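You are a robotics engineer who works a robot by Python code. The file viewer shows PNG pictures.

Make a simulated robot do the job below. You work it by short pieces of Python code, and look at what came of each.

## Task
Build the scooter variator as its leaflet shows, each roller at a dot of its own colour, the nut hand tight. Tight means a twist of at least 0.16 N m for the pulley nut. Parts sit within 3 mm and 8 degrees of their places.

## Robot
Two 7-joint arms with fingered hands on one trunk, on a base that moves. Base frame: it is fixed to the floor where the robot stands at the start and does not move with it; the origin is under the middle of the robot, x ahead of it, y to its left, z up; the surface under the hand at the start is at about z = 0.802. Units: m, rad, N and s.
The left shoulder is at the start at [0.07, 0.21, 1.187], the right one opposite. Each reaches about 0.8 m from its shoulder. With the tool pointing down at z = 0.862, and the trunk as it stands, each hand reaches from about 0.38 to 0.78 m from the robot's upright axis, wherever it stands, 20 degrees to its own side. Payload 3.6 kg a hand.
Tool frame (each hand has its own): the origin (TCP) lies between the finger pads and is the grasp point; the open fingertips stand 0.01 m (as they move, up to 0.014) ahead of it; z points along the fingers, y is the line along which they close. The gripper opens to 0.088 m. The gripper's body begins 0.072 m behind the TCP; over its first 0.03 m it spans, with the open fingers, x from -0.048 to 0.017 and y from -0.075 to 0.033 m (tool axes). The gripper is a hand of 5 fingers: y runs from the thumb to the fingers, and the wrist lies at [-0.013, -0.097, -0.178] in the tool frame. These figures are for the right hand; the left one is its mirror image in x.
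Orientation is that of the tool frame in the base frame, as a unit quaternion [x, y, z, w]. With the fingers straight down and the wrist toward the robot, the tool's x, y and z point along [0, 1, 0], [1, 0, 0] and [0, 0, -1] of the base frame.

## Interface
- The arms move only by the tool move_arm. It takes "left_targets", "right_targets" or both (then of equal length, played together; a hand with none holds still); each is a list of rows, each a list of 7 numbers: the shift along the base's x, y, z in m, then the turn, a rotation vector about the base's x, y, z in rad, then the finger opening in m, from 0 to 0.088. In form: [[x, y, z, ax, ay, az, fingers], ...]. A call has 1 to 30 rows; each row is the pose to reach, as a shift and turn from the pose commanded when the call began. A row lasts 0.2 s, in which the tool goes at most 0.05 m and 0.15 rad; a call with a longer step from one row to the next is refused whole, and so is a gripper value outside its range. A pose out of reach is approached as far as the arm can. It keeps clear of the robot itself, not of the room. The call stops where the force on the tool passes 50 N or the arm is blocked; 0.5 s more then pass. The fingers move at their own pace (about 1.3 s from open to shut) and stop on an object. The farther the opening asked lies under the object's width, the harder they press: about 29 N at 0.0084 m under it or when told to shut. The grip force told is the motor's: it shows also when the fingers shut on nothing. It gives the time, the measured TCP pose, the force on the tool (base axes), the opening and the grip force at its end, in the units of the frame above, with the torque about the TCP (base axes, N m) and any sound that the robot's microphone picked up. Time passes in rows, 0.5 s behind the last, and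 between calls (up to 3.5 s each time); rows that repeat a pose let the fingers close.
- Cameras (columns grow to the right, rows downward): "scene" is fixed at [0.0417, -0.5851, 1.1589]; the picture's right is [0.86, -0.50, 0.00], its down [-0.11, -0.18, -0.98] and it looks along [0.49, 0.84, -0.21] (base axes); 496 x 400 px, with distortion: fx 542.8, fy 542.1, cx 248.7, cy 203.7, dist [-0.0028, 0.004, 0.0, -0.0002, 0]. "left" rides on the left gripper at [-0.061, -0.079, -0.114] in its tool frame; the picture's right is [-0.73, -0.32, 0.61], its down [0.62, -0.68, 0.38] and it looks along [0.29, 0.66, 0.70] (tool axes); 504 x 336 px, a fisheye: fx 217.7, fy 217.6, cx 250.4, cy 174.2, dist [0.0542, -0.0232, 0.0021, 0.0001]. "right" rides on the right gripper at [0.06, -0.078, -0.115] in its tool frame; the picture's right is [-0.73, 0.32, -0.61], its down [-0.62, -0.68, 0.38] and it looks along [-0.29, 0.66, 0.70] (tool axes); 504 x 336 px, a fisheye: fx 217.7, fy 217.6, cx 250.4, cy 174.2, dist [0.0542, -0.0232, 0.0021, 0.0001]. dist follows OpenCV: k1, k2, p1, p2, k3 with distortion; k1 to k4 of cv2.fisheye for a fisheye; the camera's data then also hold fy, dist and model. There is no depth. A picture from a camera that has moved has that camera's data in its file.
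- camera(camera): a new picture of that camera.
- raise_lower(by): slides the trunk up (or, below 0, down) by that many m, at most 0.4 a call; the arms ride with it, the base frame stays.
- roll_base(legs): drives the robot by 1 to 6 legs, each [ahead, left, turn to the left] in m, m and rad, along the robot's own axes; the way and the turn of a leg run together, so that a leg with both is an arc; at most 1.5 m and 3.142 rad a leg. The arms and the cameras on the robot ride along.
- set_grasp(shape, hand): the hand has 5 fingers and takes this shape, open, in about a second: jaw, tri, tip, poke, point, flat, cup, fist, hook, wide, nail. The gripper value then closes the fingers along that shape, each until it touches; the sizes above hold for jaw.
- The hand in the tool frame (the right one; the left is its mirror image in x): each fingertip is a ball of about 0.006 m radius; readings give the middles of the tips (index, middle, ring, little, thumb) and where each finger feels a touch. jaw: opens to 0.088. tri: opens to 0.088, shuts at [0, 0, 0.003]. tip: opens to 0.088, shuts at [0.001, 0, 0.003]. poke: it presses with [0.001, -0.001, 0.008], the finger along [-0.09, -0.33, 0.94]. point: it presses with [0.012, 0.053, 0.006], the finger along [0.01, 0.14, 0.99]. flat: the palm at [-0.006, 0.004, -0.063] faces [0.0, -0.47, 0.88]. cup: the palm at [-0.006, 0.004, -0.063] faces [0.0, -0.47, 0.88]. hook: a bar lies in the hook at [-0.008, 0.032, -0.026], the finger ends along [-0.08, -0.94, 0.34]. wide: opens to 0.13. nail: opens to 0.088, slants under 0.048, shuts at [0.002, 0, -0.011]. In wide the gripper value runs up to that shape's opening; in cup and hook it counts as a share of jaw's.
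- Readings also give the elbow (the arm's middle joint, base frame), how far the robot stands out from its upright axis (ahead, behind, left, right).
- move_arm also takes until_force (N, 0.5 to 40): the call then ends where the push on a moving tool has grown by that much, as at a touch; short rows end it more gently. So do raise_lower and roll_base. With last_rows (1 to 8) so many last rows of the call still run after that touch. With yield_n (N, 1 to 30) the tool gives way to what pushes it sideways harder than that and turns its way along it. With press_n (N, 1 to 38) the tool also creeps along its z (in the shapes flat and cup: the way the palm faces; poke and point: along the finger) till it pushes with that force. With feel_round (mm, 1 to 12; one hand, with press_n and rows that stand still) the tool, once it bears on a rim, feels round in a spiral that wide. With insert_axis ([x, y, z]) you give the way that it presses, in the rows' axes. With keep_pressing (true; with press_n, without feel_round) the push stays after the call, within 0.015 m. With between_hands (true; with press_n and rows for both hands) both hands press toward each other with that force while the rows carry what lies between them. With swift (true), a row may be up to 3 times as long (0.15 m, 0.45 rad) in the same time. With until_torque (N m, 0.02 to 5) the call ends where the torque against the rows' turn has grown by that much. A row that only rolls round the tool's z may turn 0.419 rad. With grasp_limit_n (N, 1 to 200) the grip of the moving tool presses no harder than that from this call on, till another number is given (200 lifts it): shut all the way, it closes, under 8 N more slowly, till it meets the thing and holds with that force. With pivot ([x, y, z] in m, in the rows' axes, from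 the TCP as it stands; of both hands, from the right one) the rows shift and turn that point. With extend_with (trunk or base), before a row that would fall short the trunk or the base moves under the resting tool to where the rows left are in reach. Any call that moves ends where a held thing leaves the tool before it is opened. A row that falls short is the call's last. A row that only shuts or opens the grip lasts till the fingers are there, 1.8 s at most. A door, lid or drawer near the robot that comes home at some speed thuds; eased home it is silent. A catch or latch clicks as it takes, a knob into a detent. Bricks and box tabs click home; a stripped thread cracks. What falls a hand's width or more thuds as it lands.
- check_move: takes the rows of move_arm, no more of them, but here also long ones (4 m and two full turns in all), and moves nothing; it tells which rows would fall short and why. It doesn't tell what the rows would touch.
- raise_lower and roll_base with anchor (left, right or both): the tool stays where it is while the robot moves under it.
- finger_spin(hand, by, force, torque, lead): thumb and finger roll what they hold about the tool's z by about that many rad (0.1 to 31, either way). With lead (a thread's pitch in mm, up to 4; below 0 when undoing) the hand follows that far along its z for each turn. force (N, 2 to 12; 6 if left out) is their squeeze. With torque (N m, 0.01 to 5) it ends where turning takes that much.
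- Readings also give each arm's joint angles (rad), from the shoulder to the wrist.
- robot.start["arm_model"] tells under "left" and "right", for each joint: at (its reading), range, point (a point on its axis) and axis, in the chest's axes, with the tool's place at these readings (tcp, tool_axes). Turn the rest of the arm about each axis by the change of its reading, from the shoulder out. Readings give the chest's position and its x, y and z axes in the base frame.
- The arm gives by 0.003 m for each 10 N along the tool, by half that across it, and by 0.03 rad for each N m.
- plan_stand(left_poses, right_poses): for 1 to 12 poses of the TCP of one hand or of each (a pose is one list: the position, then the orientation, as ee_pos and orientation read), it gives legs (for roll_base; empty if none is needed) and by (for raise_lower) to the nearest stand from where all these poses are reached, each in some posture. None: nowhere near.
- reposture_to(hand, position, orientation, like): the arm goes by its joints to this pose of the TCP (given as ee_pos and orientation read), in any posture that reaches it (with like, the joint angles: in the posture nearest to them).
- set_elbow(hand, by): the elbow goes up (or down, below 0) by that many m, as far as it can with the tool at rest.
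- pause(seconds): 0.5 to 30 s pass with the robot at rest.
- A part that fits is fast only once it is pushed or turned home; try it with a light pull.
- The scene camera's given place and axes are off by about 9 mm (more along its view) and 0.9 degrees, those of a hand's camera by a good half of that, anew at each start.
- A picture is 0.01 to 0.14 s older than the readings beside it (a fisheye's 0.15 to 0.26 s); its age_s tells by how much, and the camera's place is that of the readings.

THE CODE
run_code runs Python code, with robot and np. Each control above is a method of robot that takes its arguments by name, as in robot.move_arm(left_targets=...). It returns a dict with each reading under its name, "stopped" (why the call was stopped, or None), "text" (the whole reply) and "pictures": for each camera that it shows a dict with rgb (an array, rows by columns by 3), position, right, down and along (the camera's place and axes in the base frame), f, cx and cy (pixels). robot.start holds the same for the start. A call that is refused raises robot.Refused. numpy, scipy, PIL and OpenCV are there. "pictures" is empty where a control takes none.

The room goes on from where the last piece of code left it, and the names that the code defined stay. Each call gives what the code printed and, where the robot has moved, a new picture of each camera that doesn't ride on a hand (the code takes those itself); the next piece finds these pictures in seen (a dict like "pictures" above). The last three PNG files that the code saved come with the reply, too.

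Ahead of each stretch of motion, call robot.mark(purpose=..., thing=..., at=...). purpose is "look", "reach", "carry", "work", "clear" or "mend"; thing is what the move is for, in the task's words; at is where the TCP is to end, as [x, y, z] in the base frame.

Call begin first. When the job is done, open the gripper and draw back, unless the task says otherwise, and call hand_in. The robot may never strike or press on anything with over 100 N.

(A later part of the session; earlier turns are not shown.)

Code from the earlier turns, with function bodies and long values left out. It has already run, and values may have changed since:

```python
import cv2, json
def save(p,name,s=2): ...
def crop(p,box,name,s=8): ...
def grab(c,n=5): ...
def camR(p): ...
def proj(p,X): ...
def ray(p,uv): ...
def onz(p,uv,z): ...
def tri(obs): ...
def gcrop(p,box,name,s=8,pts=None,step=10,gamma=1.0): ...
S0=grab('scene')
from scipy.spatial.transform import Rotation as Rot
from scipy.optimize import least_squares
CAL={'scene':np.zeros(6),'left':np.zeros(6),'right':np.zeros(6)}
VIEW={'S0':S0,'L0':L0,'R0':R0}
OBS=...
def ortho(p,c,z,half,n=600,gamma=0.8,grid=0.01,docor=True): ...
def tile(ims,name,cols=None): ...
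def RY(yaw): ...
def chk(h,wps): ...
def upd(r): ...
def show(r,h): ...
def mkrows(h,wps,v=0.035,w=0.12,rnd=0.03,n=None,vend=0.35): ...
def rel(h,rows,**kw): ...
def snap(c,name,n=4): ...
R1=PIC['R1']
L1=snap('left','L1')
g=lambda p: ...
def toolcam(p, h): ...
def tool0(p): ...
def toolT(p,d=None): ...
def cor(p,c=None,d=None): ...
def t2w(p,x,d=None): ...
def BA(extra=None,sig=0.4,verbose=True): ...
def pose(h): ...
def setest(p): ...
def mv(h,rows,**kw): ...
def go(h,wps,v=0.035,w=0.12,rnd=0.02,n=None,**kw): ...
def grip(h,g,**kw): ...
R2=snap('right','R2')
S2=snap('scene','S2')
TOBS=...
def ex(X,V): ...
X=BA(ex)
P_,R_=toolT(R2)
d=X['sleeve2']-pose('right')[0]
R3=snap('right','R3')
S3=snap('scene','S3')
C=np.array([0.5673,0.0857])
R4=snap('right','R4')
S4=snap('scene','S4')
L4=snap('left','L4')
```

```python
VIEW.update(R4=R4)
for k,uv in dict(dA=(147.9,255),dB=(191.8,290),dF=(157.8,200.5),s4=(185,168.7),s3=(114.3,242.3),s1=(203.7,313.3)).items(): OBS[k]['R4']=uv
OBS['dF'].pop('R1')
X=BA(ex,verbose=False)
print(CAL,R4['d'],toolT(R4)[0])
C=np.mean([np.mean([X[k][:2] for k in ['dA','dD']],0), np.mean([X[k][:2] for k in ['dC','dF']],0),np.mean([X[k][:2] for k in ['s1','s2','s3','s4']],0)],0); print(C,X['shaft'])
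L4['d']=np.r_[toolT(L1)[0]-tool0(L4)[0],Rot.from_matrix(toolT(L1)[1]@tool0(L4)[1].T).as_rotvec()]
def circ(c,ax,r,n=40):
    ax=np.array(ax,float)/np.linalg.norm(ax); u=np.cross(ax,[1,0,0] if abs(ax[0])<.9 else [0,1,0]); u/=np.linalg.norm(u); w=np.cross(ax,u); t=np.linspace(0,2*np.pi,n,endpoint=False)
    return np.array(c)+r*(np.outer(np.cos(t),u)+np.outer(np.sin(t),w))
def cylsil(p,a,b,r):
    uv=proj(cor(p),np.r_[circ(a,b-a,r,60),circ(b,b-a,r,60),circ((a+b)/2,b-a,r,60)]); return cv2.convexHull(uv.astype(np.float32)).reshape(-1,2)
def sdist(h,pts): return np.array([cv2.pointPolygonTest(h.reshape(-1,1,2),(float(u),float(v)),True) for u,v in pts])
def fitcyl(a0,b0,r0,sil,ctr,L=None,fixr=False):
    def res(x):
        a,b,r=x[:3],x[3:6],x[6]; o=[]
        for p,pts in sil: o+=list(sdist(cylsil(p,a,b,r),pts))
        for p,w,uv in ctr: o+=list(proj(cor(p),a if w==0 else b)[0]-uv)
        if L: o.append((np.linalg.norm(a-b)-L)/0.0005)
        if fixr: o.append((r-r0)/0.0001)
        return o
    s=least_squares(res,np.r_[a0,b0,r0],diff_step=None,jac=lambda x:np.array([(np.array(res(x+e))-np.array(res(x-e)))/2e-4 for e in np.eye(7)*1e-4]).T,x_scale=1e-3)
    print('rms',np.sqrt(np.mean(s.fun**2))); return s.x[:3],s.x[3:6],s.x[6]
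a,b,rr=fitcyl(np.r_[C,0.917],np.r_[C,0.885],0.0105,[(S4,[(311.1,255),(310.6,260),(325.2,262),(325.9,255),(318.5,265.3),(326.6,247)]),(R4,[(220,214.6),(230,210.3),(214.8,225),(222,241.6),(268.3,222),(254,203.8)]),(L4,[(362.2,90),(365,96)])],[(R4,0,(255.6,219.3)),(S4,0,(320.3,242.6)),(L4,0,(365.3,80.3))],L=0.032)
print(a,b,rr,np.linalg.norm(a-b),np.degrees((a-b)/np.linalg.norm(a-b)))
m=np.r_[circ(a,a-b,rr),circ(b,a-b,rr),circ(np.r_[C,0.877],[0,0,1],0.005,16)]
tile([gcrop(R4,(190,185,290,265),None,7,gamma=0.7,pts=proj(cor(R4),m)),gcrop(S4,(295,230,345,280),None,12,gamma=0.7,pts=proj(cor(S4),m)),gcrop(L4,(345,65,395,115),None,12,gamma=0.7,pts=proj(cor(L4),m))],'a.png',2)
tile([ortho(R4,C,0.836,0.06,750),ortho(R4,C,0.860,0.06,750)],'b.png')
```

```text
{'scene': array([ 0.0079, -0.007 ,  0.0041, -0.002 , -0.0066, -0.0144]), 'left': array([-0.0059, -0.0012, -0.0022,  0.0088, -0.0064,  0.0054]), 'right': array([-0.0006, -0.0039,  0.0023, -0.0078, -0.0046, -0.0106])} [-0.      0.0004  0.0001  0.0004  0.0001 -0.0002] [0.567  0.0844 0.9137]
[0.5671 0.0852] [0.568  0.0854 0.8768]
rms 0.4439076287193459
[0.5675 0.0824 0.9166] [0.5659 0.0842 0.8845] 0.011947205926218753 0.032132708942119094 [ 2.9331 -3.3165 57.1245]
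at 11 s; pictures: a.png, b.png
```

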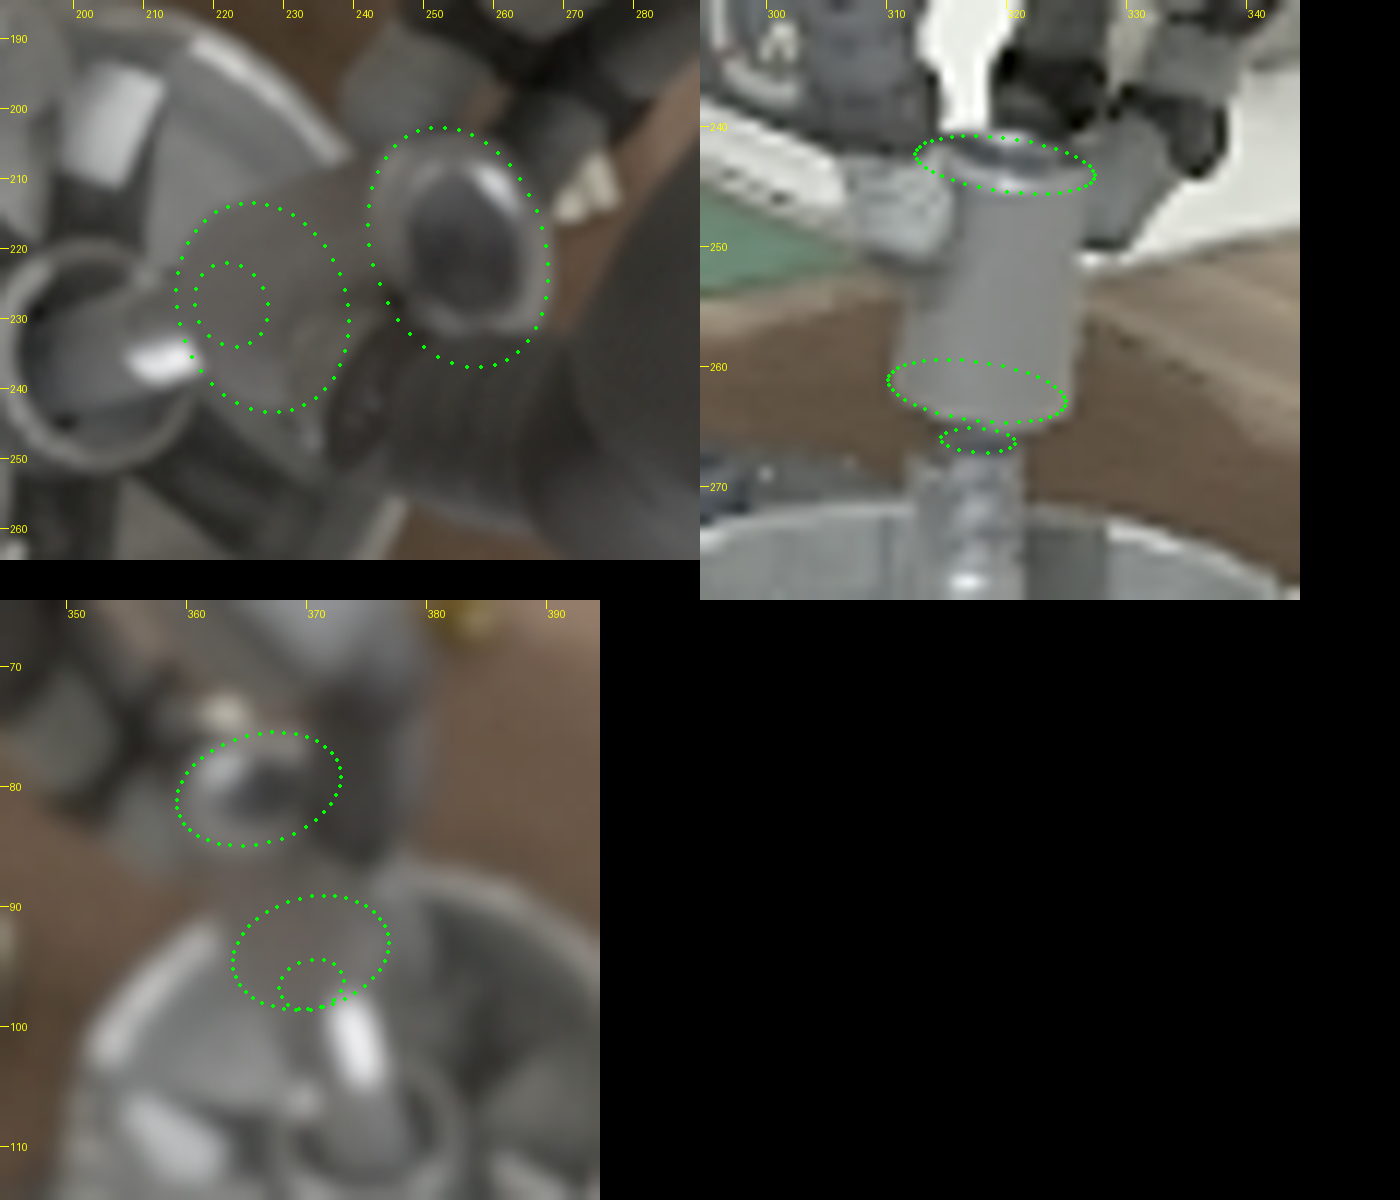

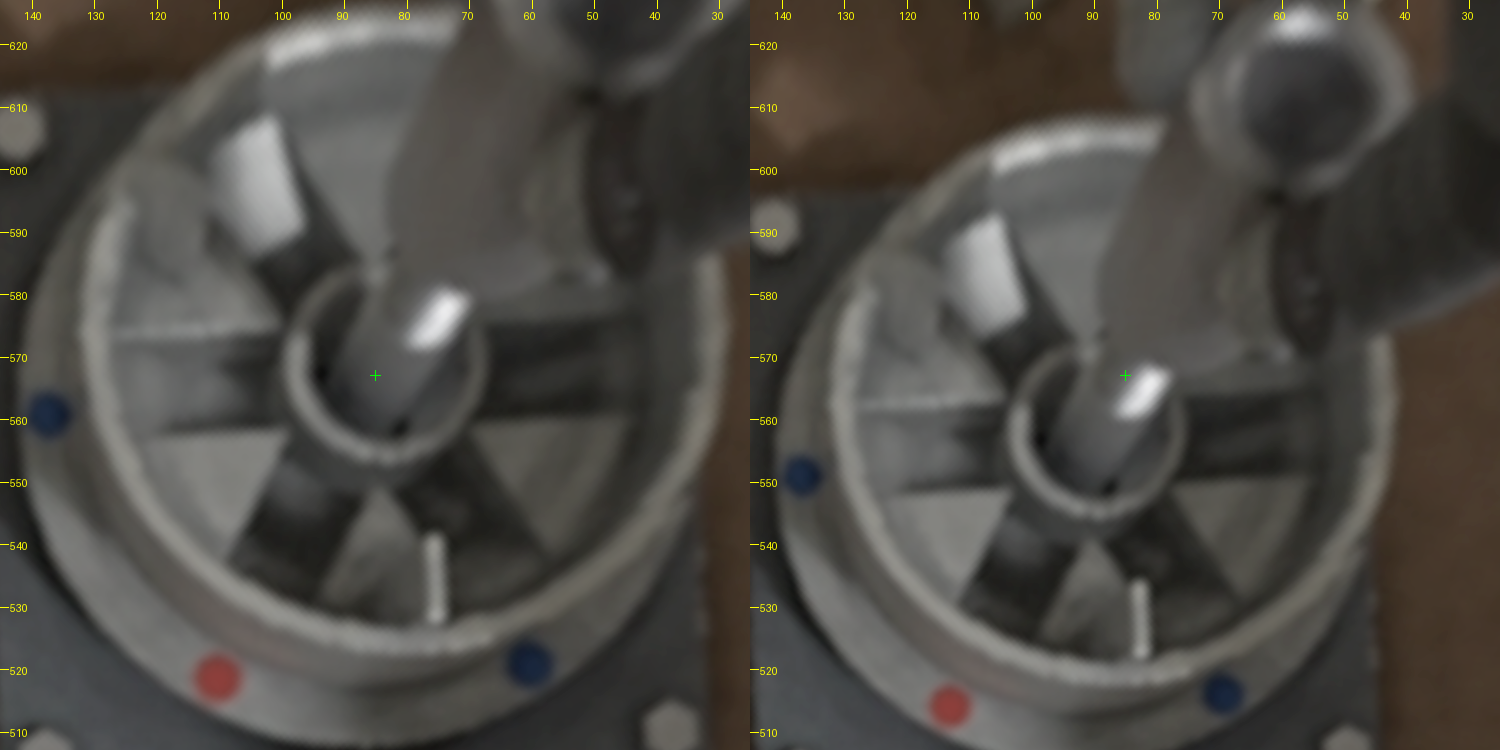

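```python
setest(R4); P_,R_=pose('right')
ax=(a-b)/np.linalg.norm(a-b); rv=np.cross(ax,[0,0,1])*0.9; Rc=Rot.from_rotvec(rv)
C=np.array([0.5673,0.0853])
off=Rc.apply(b-P_); tp=np.r_[C,0.881]-off; print(off,tp)
r=go('right',[(tp,Rc*R_)],n=2)
r=go('right',[(tp-[0,0,0.064],None)],n=16,until_force=4)
S5=snap('scene','S5');R5=snap('right','R5')
tile([gcrop(R5,(160,140,330,300),None,5,gamma=0.7),gcrop(S5,(280,225,360,315),None,9,gamma=0.7,step=5)],'a.png')
```

```text
[ 0.0002 -0.0017 -0.0292] [0.5671 0.087  0.9102]
   meas-cmd mm [-1.2  0.8 -0.4] rot [ 0.003  -0.      0.0013]
right t 11.5 stop None pos [0.5667 0.0872 0.9101] yaw 10.1 z [ 0.0482 -0.0504 -0.9976] F [0.1, 0.3, 0.0] T [0.02, 0.02, 0.0] gap 0.0164 grip 12.2
    right_fingertips: [[0.0082, 0.011, 0.003], [-0.0075, 0.0134, 0.0026], [-0.0207, -0.0042, -0.0554], [-0.0314, -0.004, -0.0587], [0.0001, -0.0158, 0.0013]]
    right_touch: [[0.0052, 0.0088, 0.0022], [-0.0059, 0.009, 0.0023], -, -, [-0.0019, -0.0117, 0.0022]]
    right joints allow a turn about the tool's z of: [0.873, -1.92]
right t 14.7 stop stopped in row 14 (right hand): the force on the tool changed by as much as was asked; the commanded pose now lies on the row's line, as far along as the tool got pos [0.5667 0.0867 0.8619] yaw 10.1 z [ 0.0482 -0.0482 -0.9977] F [-1.8, -1.9, -2.4] T [0.01, 0.02, -0.01] gap 0.0162 grip 11.8
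    right_fingertips: [[0.0068, 0.011, 0.003], [-0.0075, 0.0134, 0.0026], [-0.0207, -0.0042, -0.0554], [-0.0314, -0.004, -0.0587], [0.0001, -0.017, 0.0013]]
    right_touch: [[0.0053, 0.0066, 0.0027], [-0.0062, 0.0088, 0.0028], -, -, [0.0001, -0.0125, 0.0024]]
    right joints allow a turn about the tool's z of: [0.873, -0.698]
    stopped in row 14 (right hand): the force on the tool changed by as much as was asked; the commanded pose now lies on the row's line, as far along as the tool got
at 15 s; pictures: scene, a.png
```

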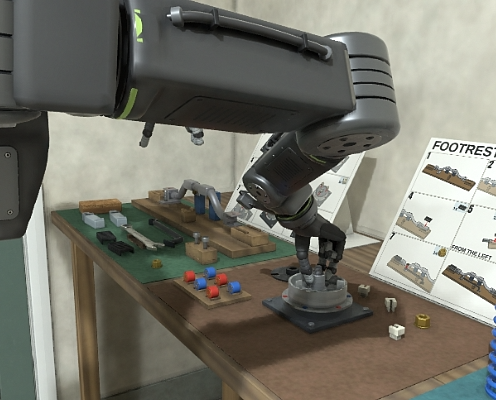

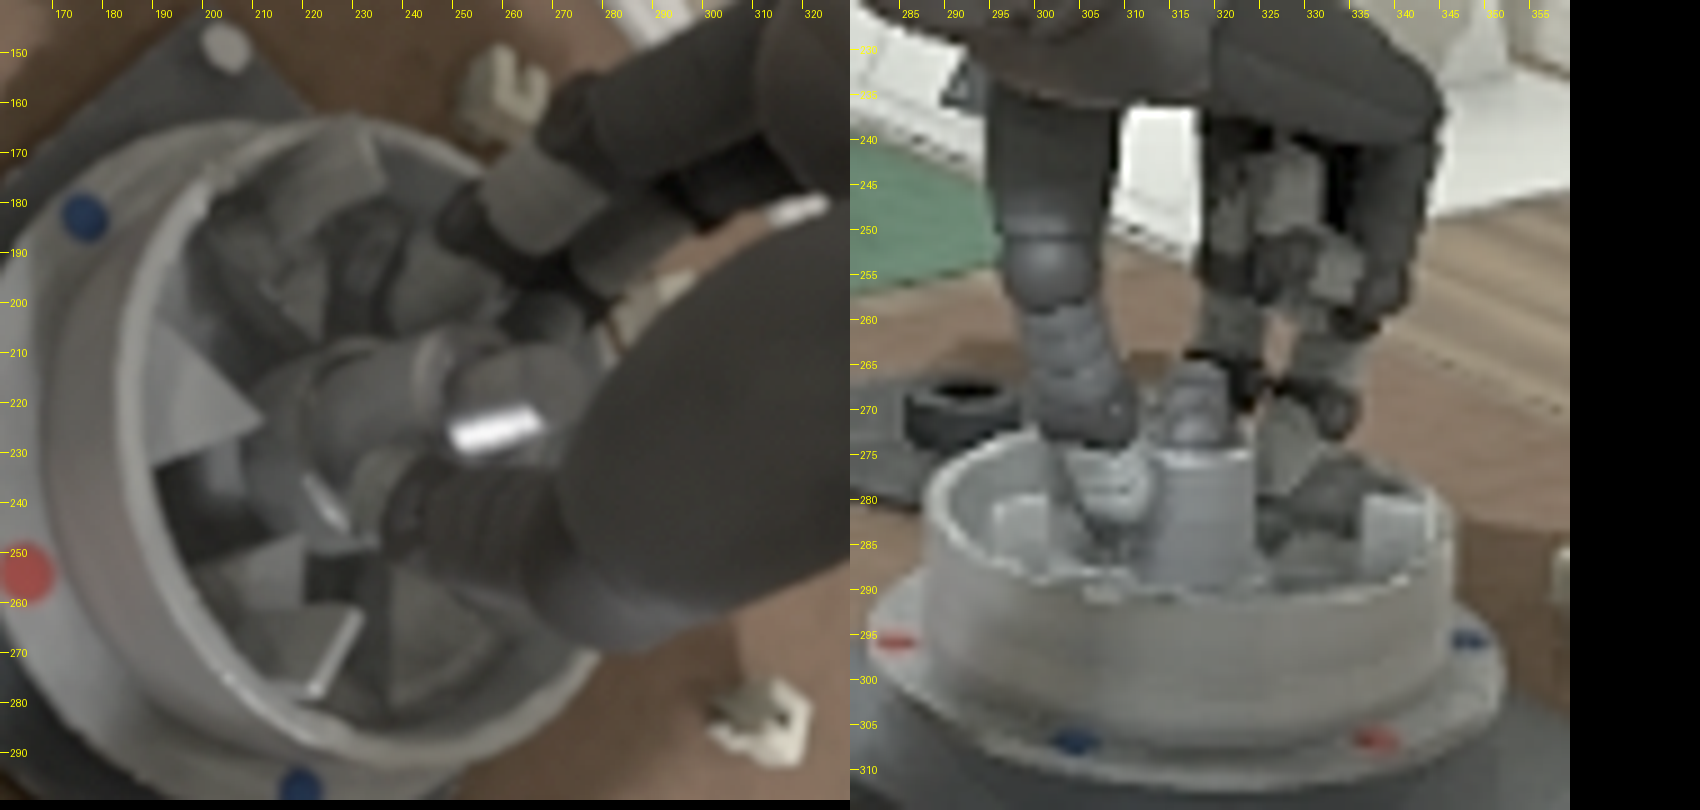

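```python
P_,R_=pose('right')
r=go('right',[(P_+[-0.0006,-0.0006,-0.003],None),(P_+[-0.0006,-0.0006,-0.016],None)],n=6,until_force=6,yield_n=1.5,rnd=0.002)
S5=snap('scene','S5');R5=snap('right','R5')
tile([gcrop(R5,(160,140,330,300),None,5,gamma=0.7),gcrop(S5,(280,225,360,315),None,9,gamma=0.7,step=5)],'a.png')
```

```text
right t 16.4 stop stopped in row 6 (right hand): the force on the tool changed by as much as was asked; the commanded pose now lies on the row's line, as far along as the tool got pos [0.5666 0.0884 0.8507] yaw 10.1 z [ 0.0482 -0.0482 -0.9977] F [-3.1, -0.7, 2.7] T [0.01, 0.04, 0.0] gap 0.0168 grip 11.6
    right_fingertips: [[0.0068, 0.011, 0.003], [-0.0075, 0.0134, 0.0026], [-0.0207, -0.0042, -0.0554], [-0.0314, -0.004, -0.0587], [0.0001, -0.017, 0.0013]]
    right_touch: [[0.005, 0.0081, 0.0033], [-0.0058, 0.0102, 0.0031], -, -, [-0.0003, -0.0125, 0.0033]]
    right joints allow a turn about the tool's z of: [0.873, -0.698]
    stopped in row 6 (right hand): the force on the tool changed by as much as was asked; the commanded pose now lies on the row's line, as far along as the tool got
at 16 s; pictures: scene, a.png
```

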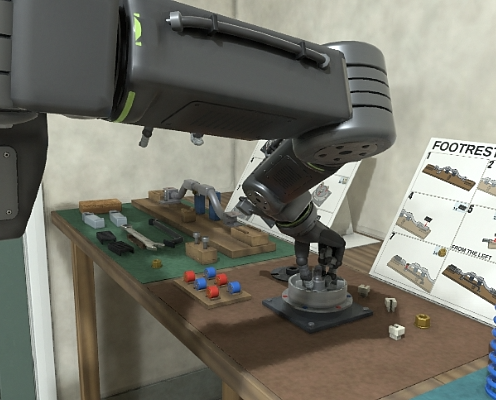

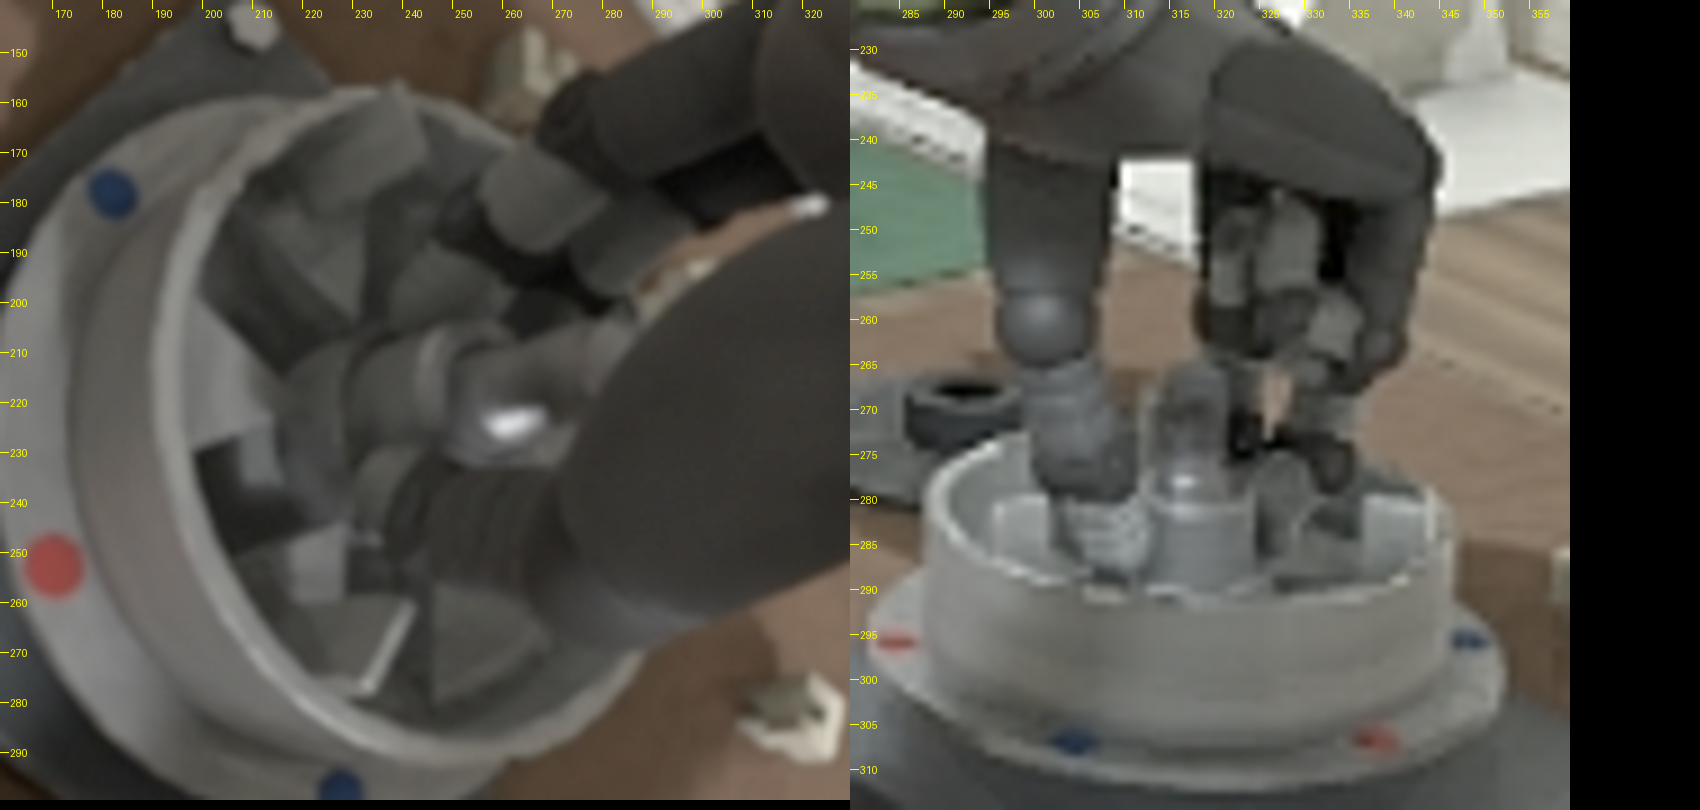

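```python
P_,R_=pose('right')
robot.mark(purpose='clear',thing='sleeve',at=[0.57,-0.16,1.0])
r=grip('right',0.028)
r=go('right',[(P_+[0,0,0.05],None,0.028),([0.57,0.03,0.95],12,0.035),([0.57,-0.16,1.0],30,0.04)],v=0.03)
S6=snap('scene','S6');R6=snap('right','R6');L6=snap('left','L6')
save(R6,'b.png',2)
tile([gcrop(L6,(335,70,425,160),None,9,gamma=0.7),gcrop(S6,(275,250,360,320),None,11,gamma=0.8,step=5)],'a.png')
```

```text
meas-cmd mm [ 0.8 -0.4  0.7] rot [-0.0013 -0.0015  0.    ]
right t 17.7 stop None pos [0.5668 0.0883 0.8509] yaw 10.1 z [ 0.0487 -0.0486 -0.9976] F [2.4, -0.1, 1.1] T [-0.02, 0.03, 0.01] gap 0.0258 grip 0.1
    left_mean force: [0.12, 0.01, 0.04]
    right_mean force: [0.02, -0.26, 0.69]
    right_fingertips: [[0.0085, 0.0165, 0.0021], [-0.0084, 0.018, 0.0031], [-0.0207, -0.0042, -0.0554], [-0.0314, -0.004, -0.0587], [-0.0006, -0.0209, 0.0024]]
    right_touch: [-, -, -, -, [0.0009, -0.0352, -0.0108]]
    right joints allow a turn about the tool's z of: [0.873, -0.698]
   meas-cmd mm [ 2.  -1.9  1.5] rot [ 0.0005 -0.0072 -0.0028]
right t 20.8 stop None pos [ 0.5706 -0.1606  1.0005] yaw 30.0 z [ 0.0022  0.0001 -1.    ] F [0.0, -0.4, -0.8] T [0.01, 0.01, -0.01] gap 0.0391 grip 0.1
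    right_fingertips: [[0.0078, 0.0256, 0.0026], [-0.0072, 0.0252, 0.0039], [-0.0205, -0.0055, -0.0475], [-0.0308, -0.0074, -0.0519], [-0.0003, -0.0267, 0.0022]]
    right joints allow a turn about the tool's z of: [1.92, -1.396]
at 21 s; pictures: scene, b.png, a.png
```

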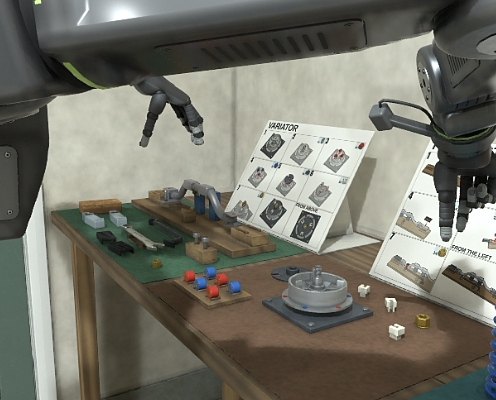

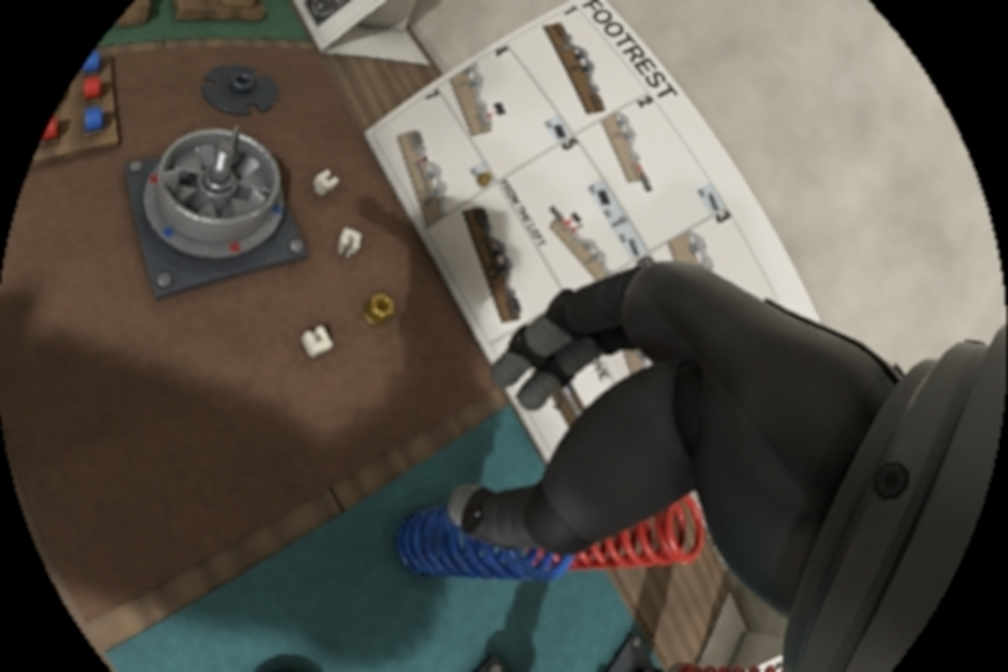

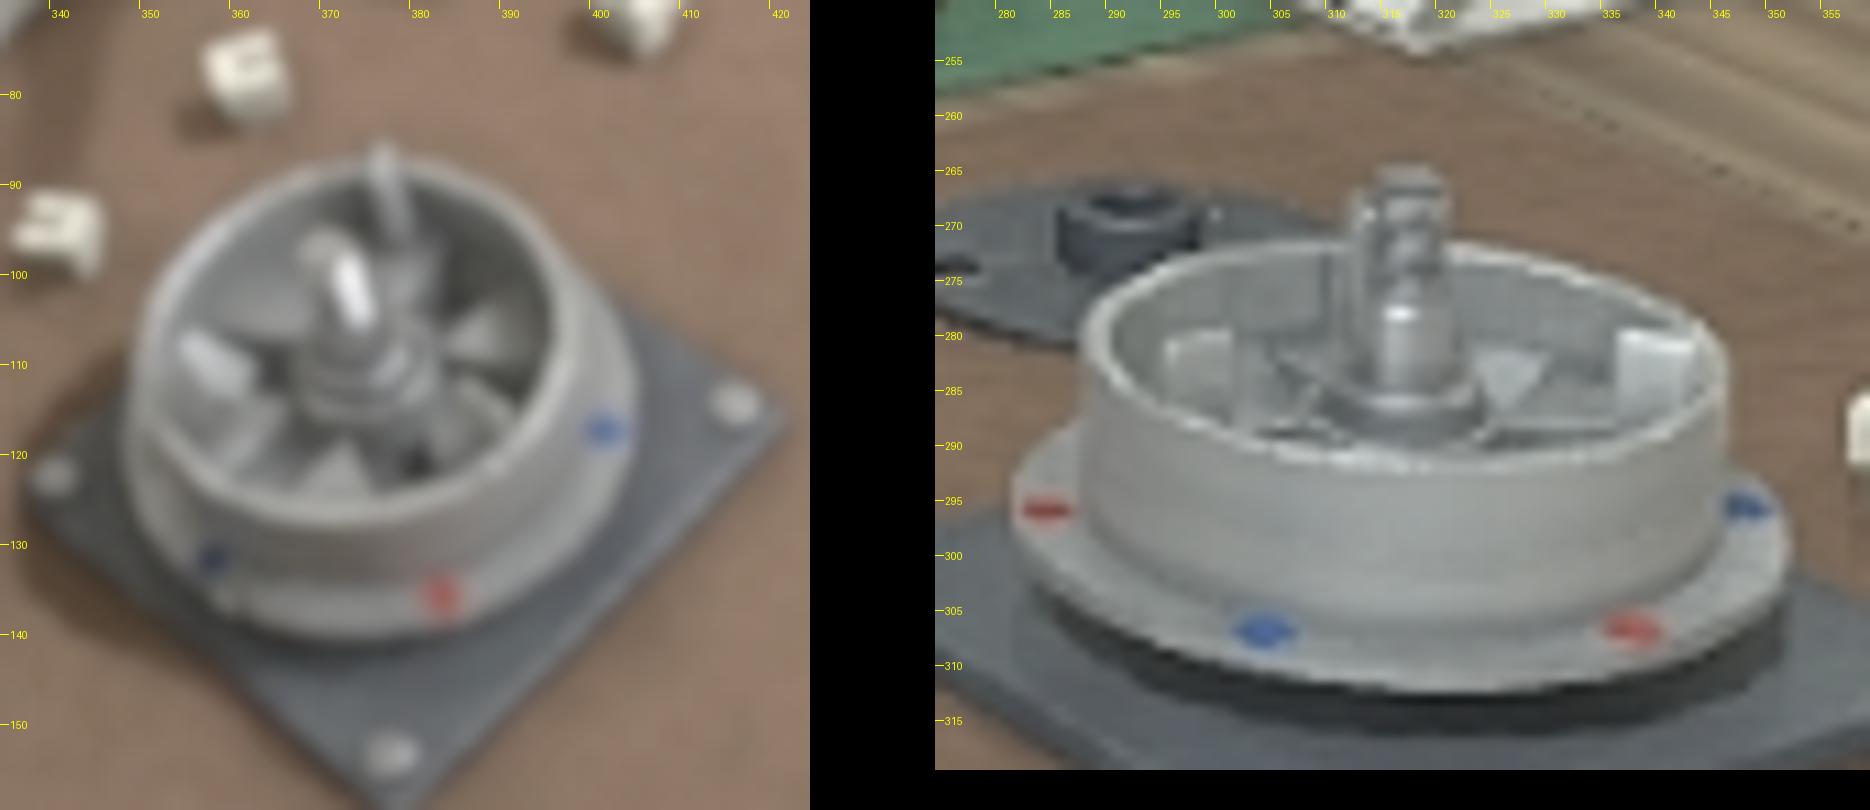

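```python
VIEW.update(R5=R5,R6=R6)
gcrop(R5,(150,130,310,310),'a.png',8,gamma=0.55)
gcrop(R6,(55,25,205,185),'b.png',8,gamma=0.7)
gcrop(R4,(150,175,260,295),'c.png',11,gamma=0.6)
```

```text
at 21 s; pictures: a.png, b.png, c.png
```

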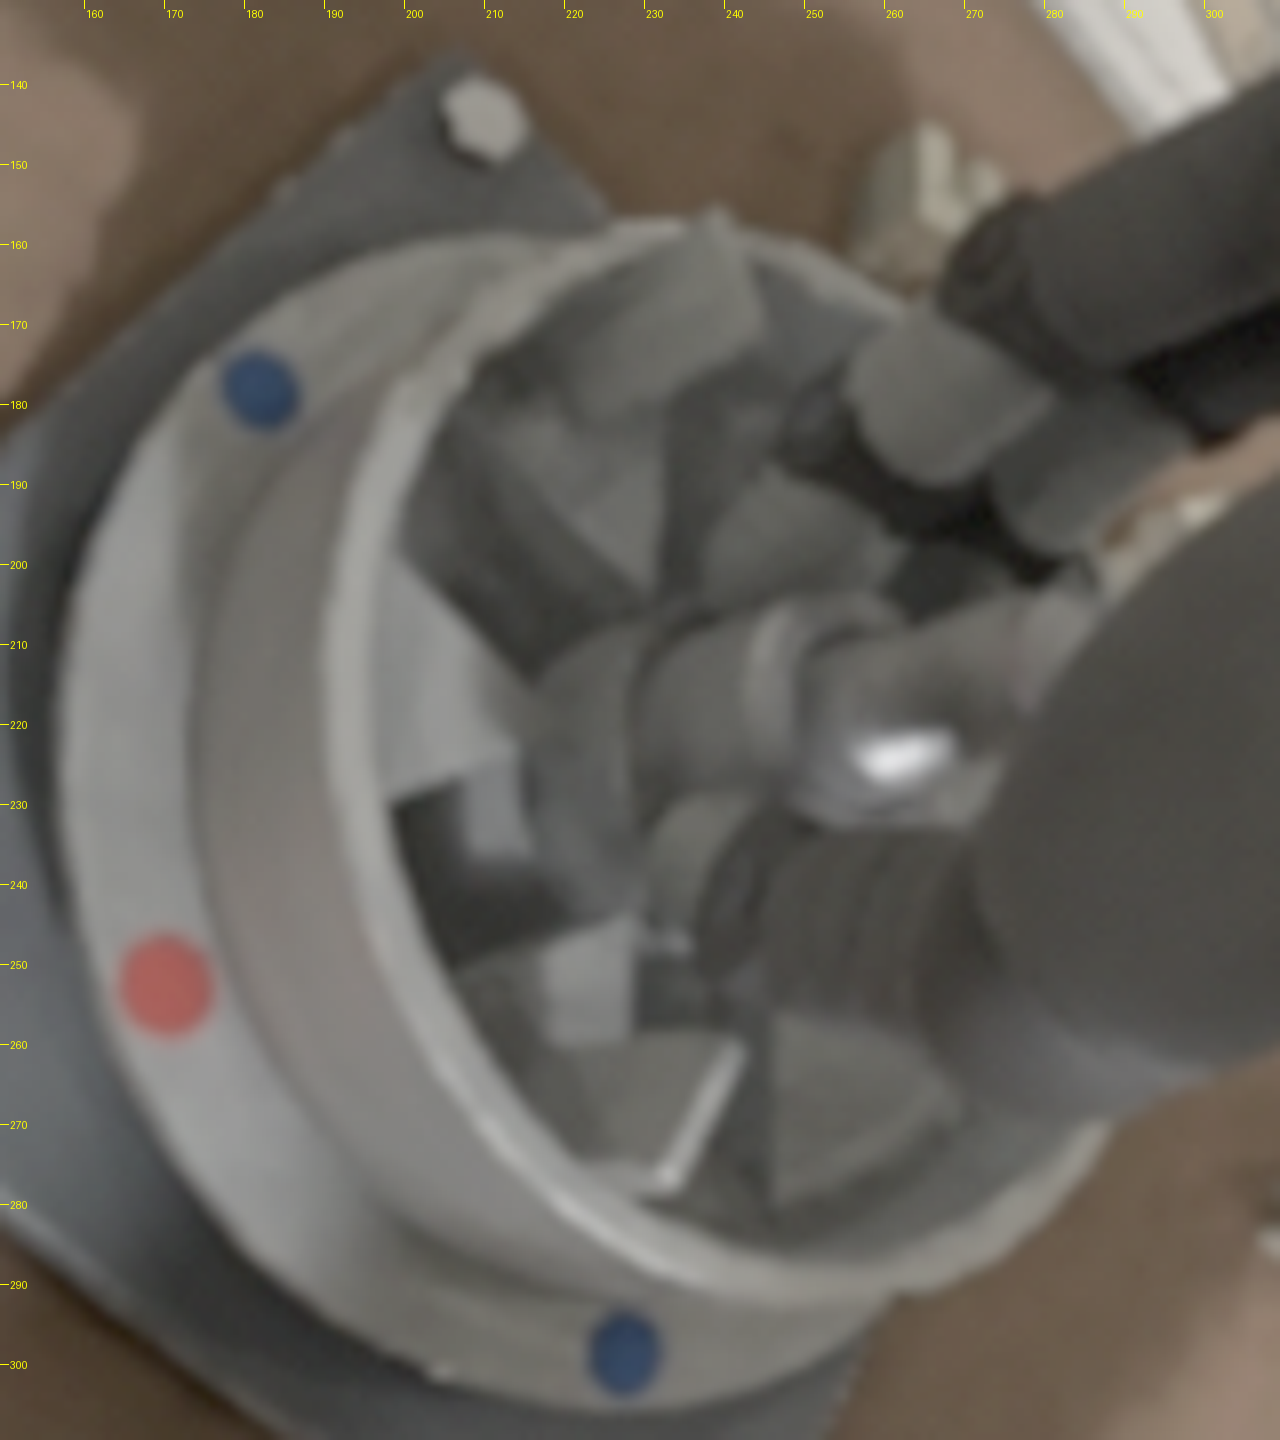

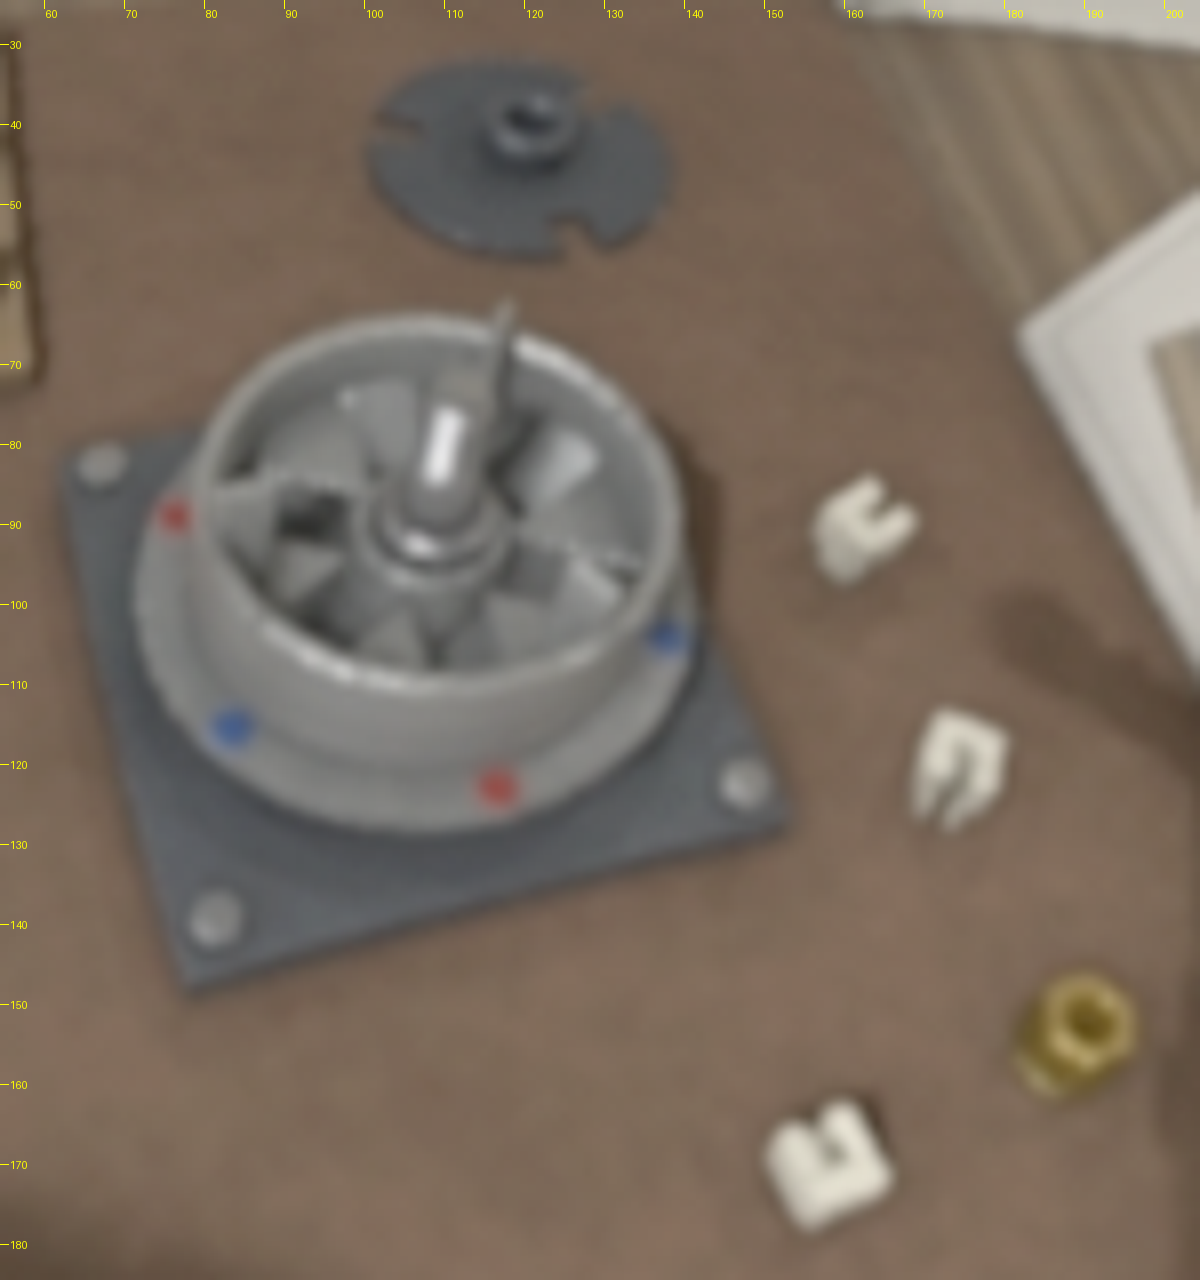

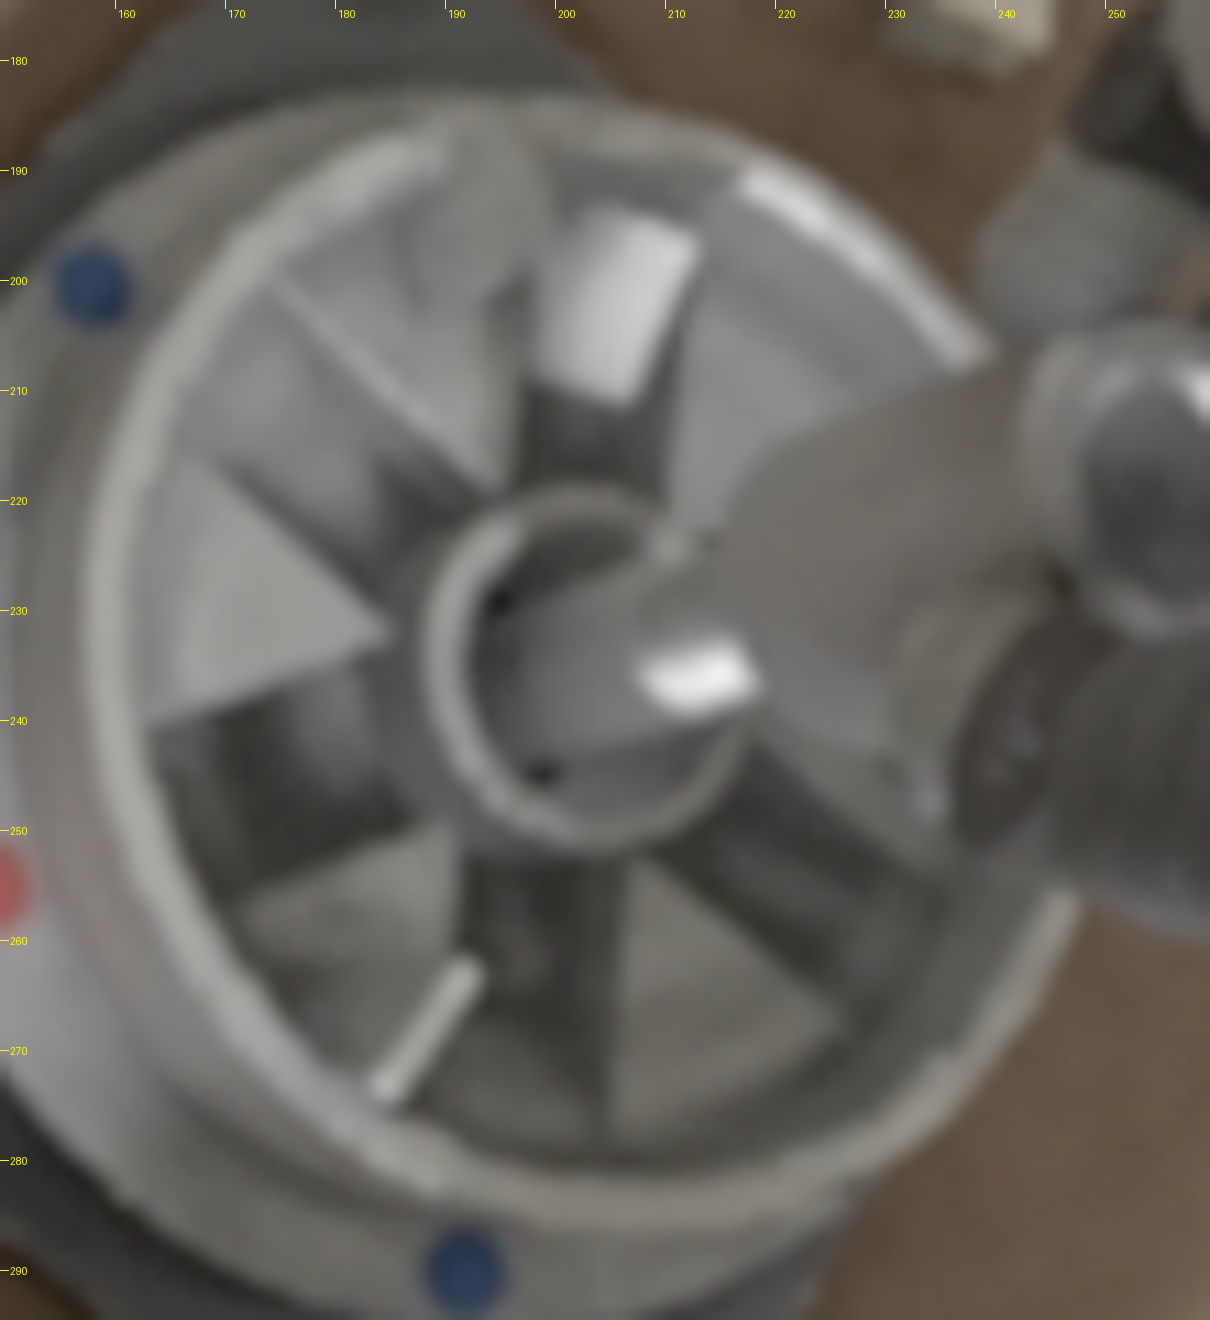

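```python
for k,uv in dict(dA=(170.2,252.5),dB=(227.5,298.6),dF=(182,178.2),s4=(210,144.2)).items(): OBS[k]['R5']=uv
for k,uv in dict(dA=(76.3,88.8),dB=(83.5,115.4),dC=(116.6,122.8),dD=(137.6,104),s1=(81.4,139.3),s2=(147.5,122.4),s3=(67,82.5),nut=(190.5,152),hub=(121,39.7),leafc=(181.5,66.3)).items(): OBS[k]['R6']=uv
OBS['ribi']={'R4':(192.2,262.3),'R5':(241.6,260.3),'S0':(301.0,279.8),'R6':(88.8,85.2)}
OBS['ribo']={'R4':(183.8,274),'R5':(232.4,277.7),'S0':(295.3,281.1)}
OBS['w1']={'R4':(185.5,231.8),'R6':(100.5,86)}
X=BA(ex,verbose=False); print(CAL)
C=np.mean([np.mean([X[k][:2] for k in ['dA','dD']],0), np.mean([X[k][:2] for k in ['dC','dF']],0),np.mean([X[k][:2] for k in ['s1','s2','s3','s4']],0)],0); print(C,X['shaft'])
def pol(x): d=np.array(x)[:2]-C; return 'r %.1f a %.1f z %.4f'%(1000*np.hypot(*d),np.degrees(np.arctan2(d[1],d[0])),x[2])
for k in ['dA','dB','dC','dD','dF','ribi','ribo','w1']: print(k,pol(X[k]))
def PW(r,t,z,ang):
    a=np.radians(ang); return np.array([C[0]+r*np.cos(a)-t*np.sin(a),C[1]+r*np.sin(a)+t*np.cos(a),z])
def seg(a,b,n=8): return np.linspace(a,b,n)
A0=2.6
def pulley(zw=0.834,hw=0.0078,zr=0.862):
    m=[circ(np.r_[C,0.8535],[0,0,1],0.0475,70),circ(np.r_[C,0.8535],[0,0,1],0.044,70),circ(np.r_[C,0.8405],[0,0,1],0.0155,30)]
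    for k in range(6):
        for s in (-1,1): m.append(seg(PW(0.014,s*hw,zw,A0+30+60*k),PW(0.043,s*hw,zw,A0+30+60*k),10))
    for k in range(3):
        a=A0+60+120*k; m+=[seg(PW(0.032,0,zr,a),PW(0.044,0,zr,a),5),seg(PW(0.032,0,zr,a),PW(0.032,0,zw,a),8)]
    return np.concatenate(m)
m=pulley()
tile([gcrop(R4,(150,175,260,295),None,7,gamma=0.6,pts=proj(cor(R4),m)),gcrop(R5,(180,150,300,295),None,6,gamma=0.6,pts=proj(cor(R5),m)),gcrop(R6,(70,58,145,120),None,10,gamma=0.7,pts=proj(cor(R6),m)),gcrop(S6,(283,260,350,300),None,11,gamma=0.8,pts=proj(cor(S6),m))],'a.png',2)
def roll(c,ang=2.6,r=0.0095,L=0.015):
    ax=np.array([np.cos(np.radians(ang)),np.sin(np.radians(ang)),0]); return np.r_[circ(c+ax*L/2,ax,r,24),circ(c-ax*L/2,ax,r,24)]
RK=['r1','b1','r2','b2','r3','b3']
for k in RK: print(k,X[k])
m=np.concatenate([roll(X[k]) for k in RK])
tile([gcrop(R1,(30,5,115,95),None,9,gamma=0.7,pts=proj(cor(R1),m)),gcrop(S0,(175,260,250,305),None,11,gamma=0.8,pts=proj(cor(S0),m)),gcrop(R4,(0,100,110,230),None,6,gamma=0.8,pts=proj(cor(R4),m)),gcrop(R2,(70,0,160,90),None,9,gamma=0.8,pts=proj(cor(R2),m))],'b.png',2)
```

```text
{'scene': array([ 0.0083, -0.0071,  0.0044, -0.0024, -0.0073, -0.0145]), 'left': array([-0.0058, -0.0012, -0.0023,  0.0081, -0.006 ,  0.0052]), 'right': array([-0.0005, -0.0039,  0.0024, -0.0078, -0.0048, -0.0111])}
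[0.5668 0.0852] [0.5676 0.0854 0.8767]
dA r 52.6 a 152.8 z 0.8264
dB r 52.5 a -147.3 z 0.8263
dC r 52.5 a -87.2 z 0.8264
dD r 52.5 a -27.0 z 0.8263
dF r 52.6 a 92.9 z 0.8264
ribi r 33.3 a -176.3 z 0.8604
ribo r 45.1 a -176.7 z 0.8604
w1 r 16.6 a 123.1 z 0.8371
r1 [0.426  0.2828 0.8203]
b1 [0.428  0.2392 0.8203]
r2 [0.4304 0.1948 0.8203]
b2 [0.4684 0.2839 0.8203]
r3 [0.4706 0.2412 0.8204]
b3 [0.4725 0.196  0.8203]
at 21 s; pictures: a.png, b.png
```

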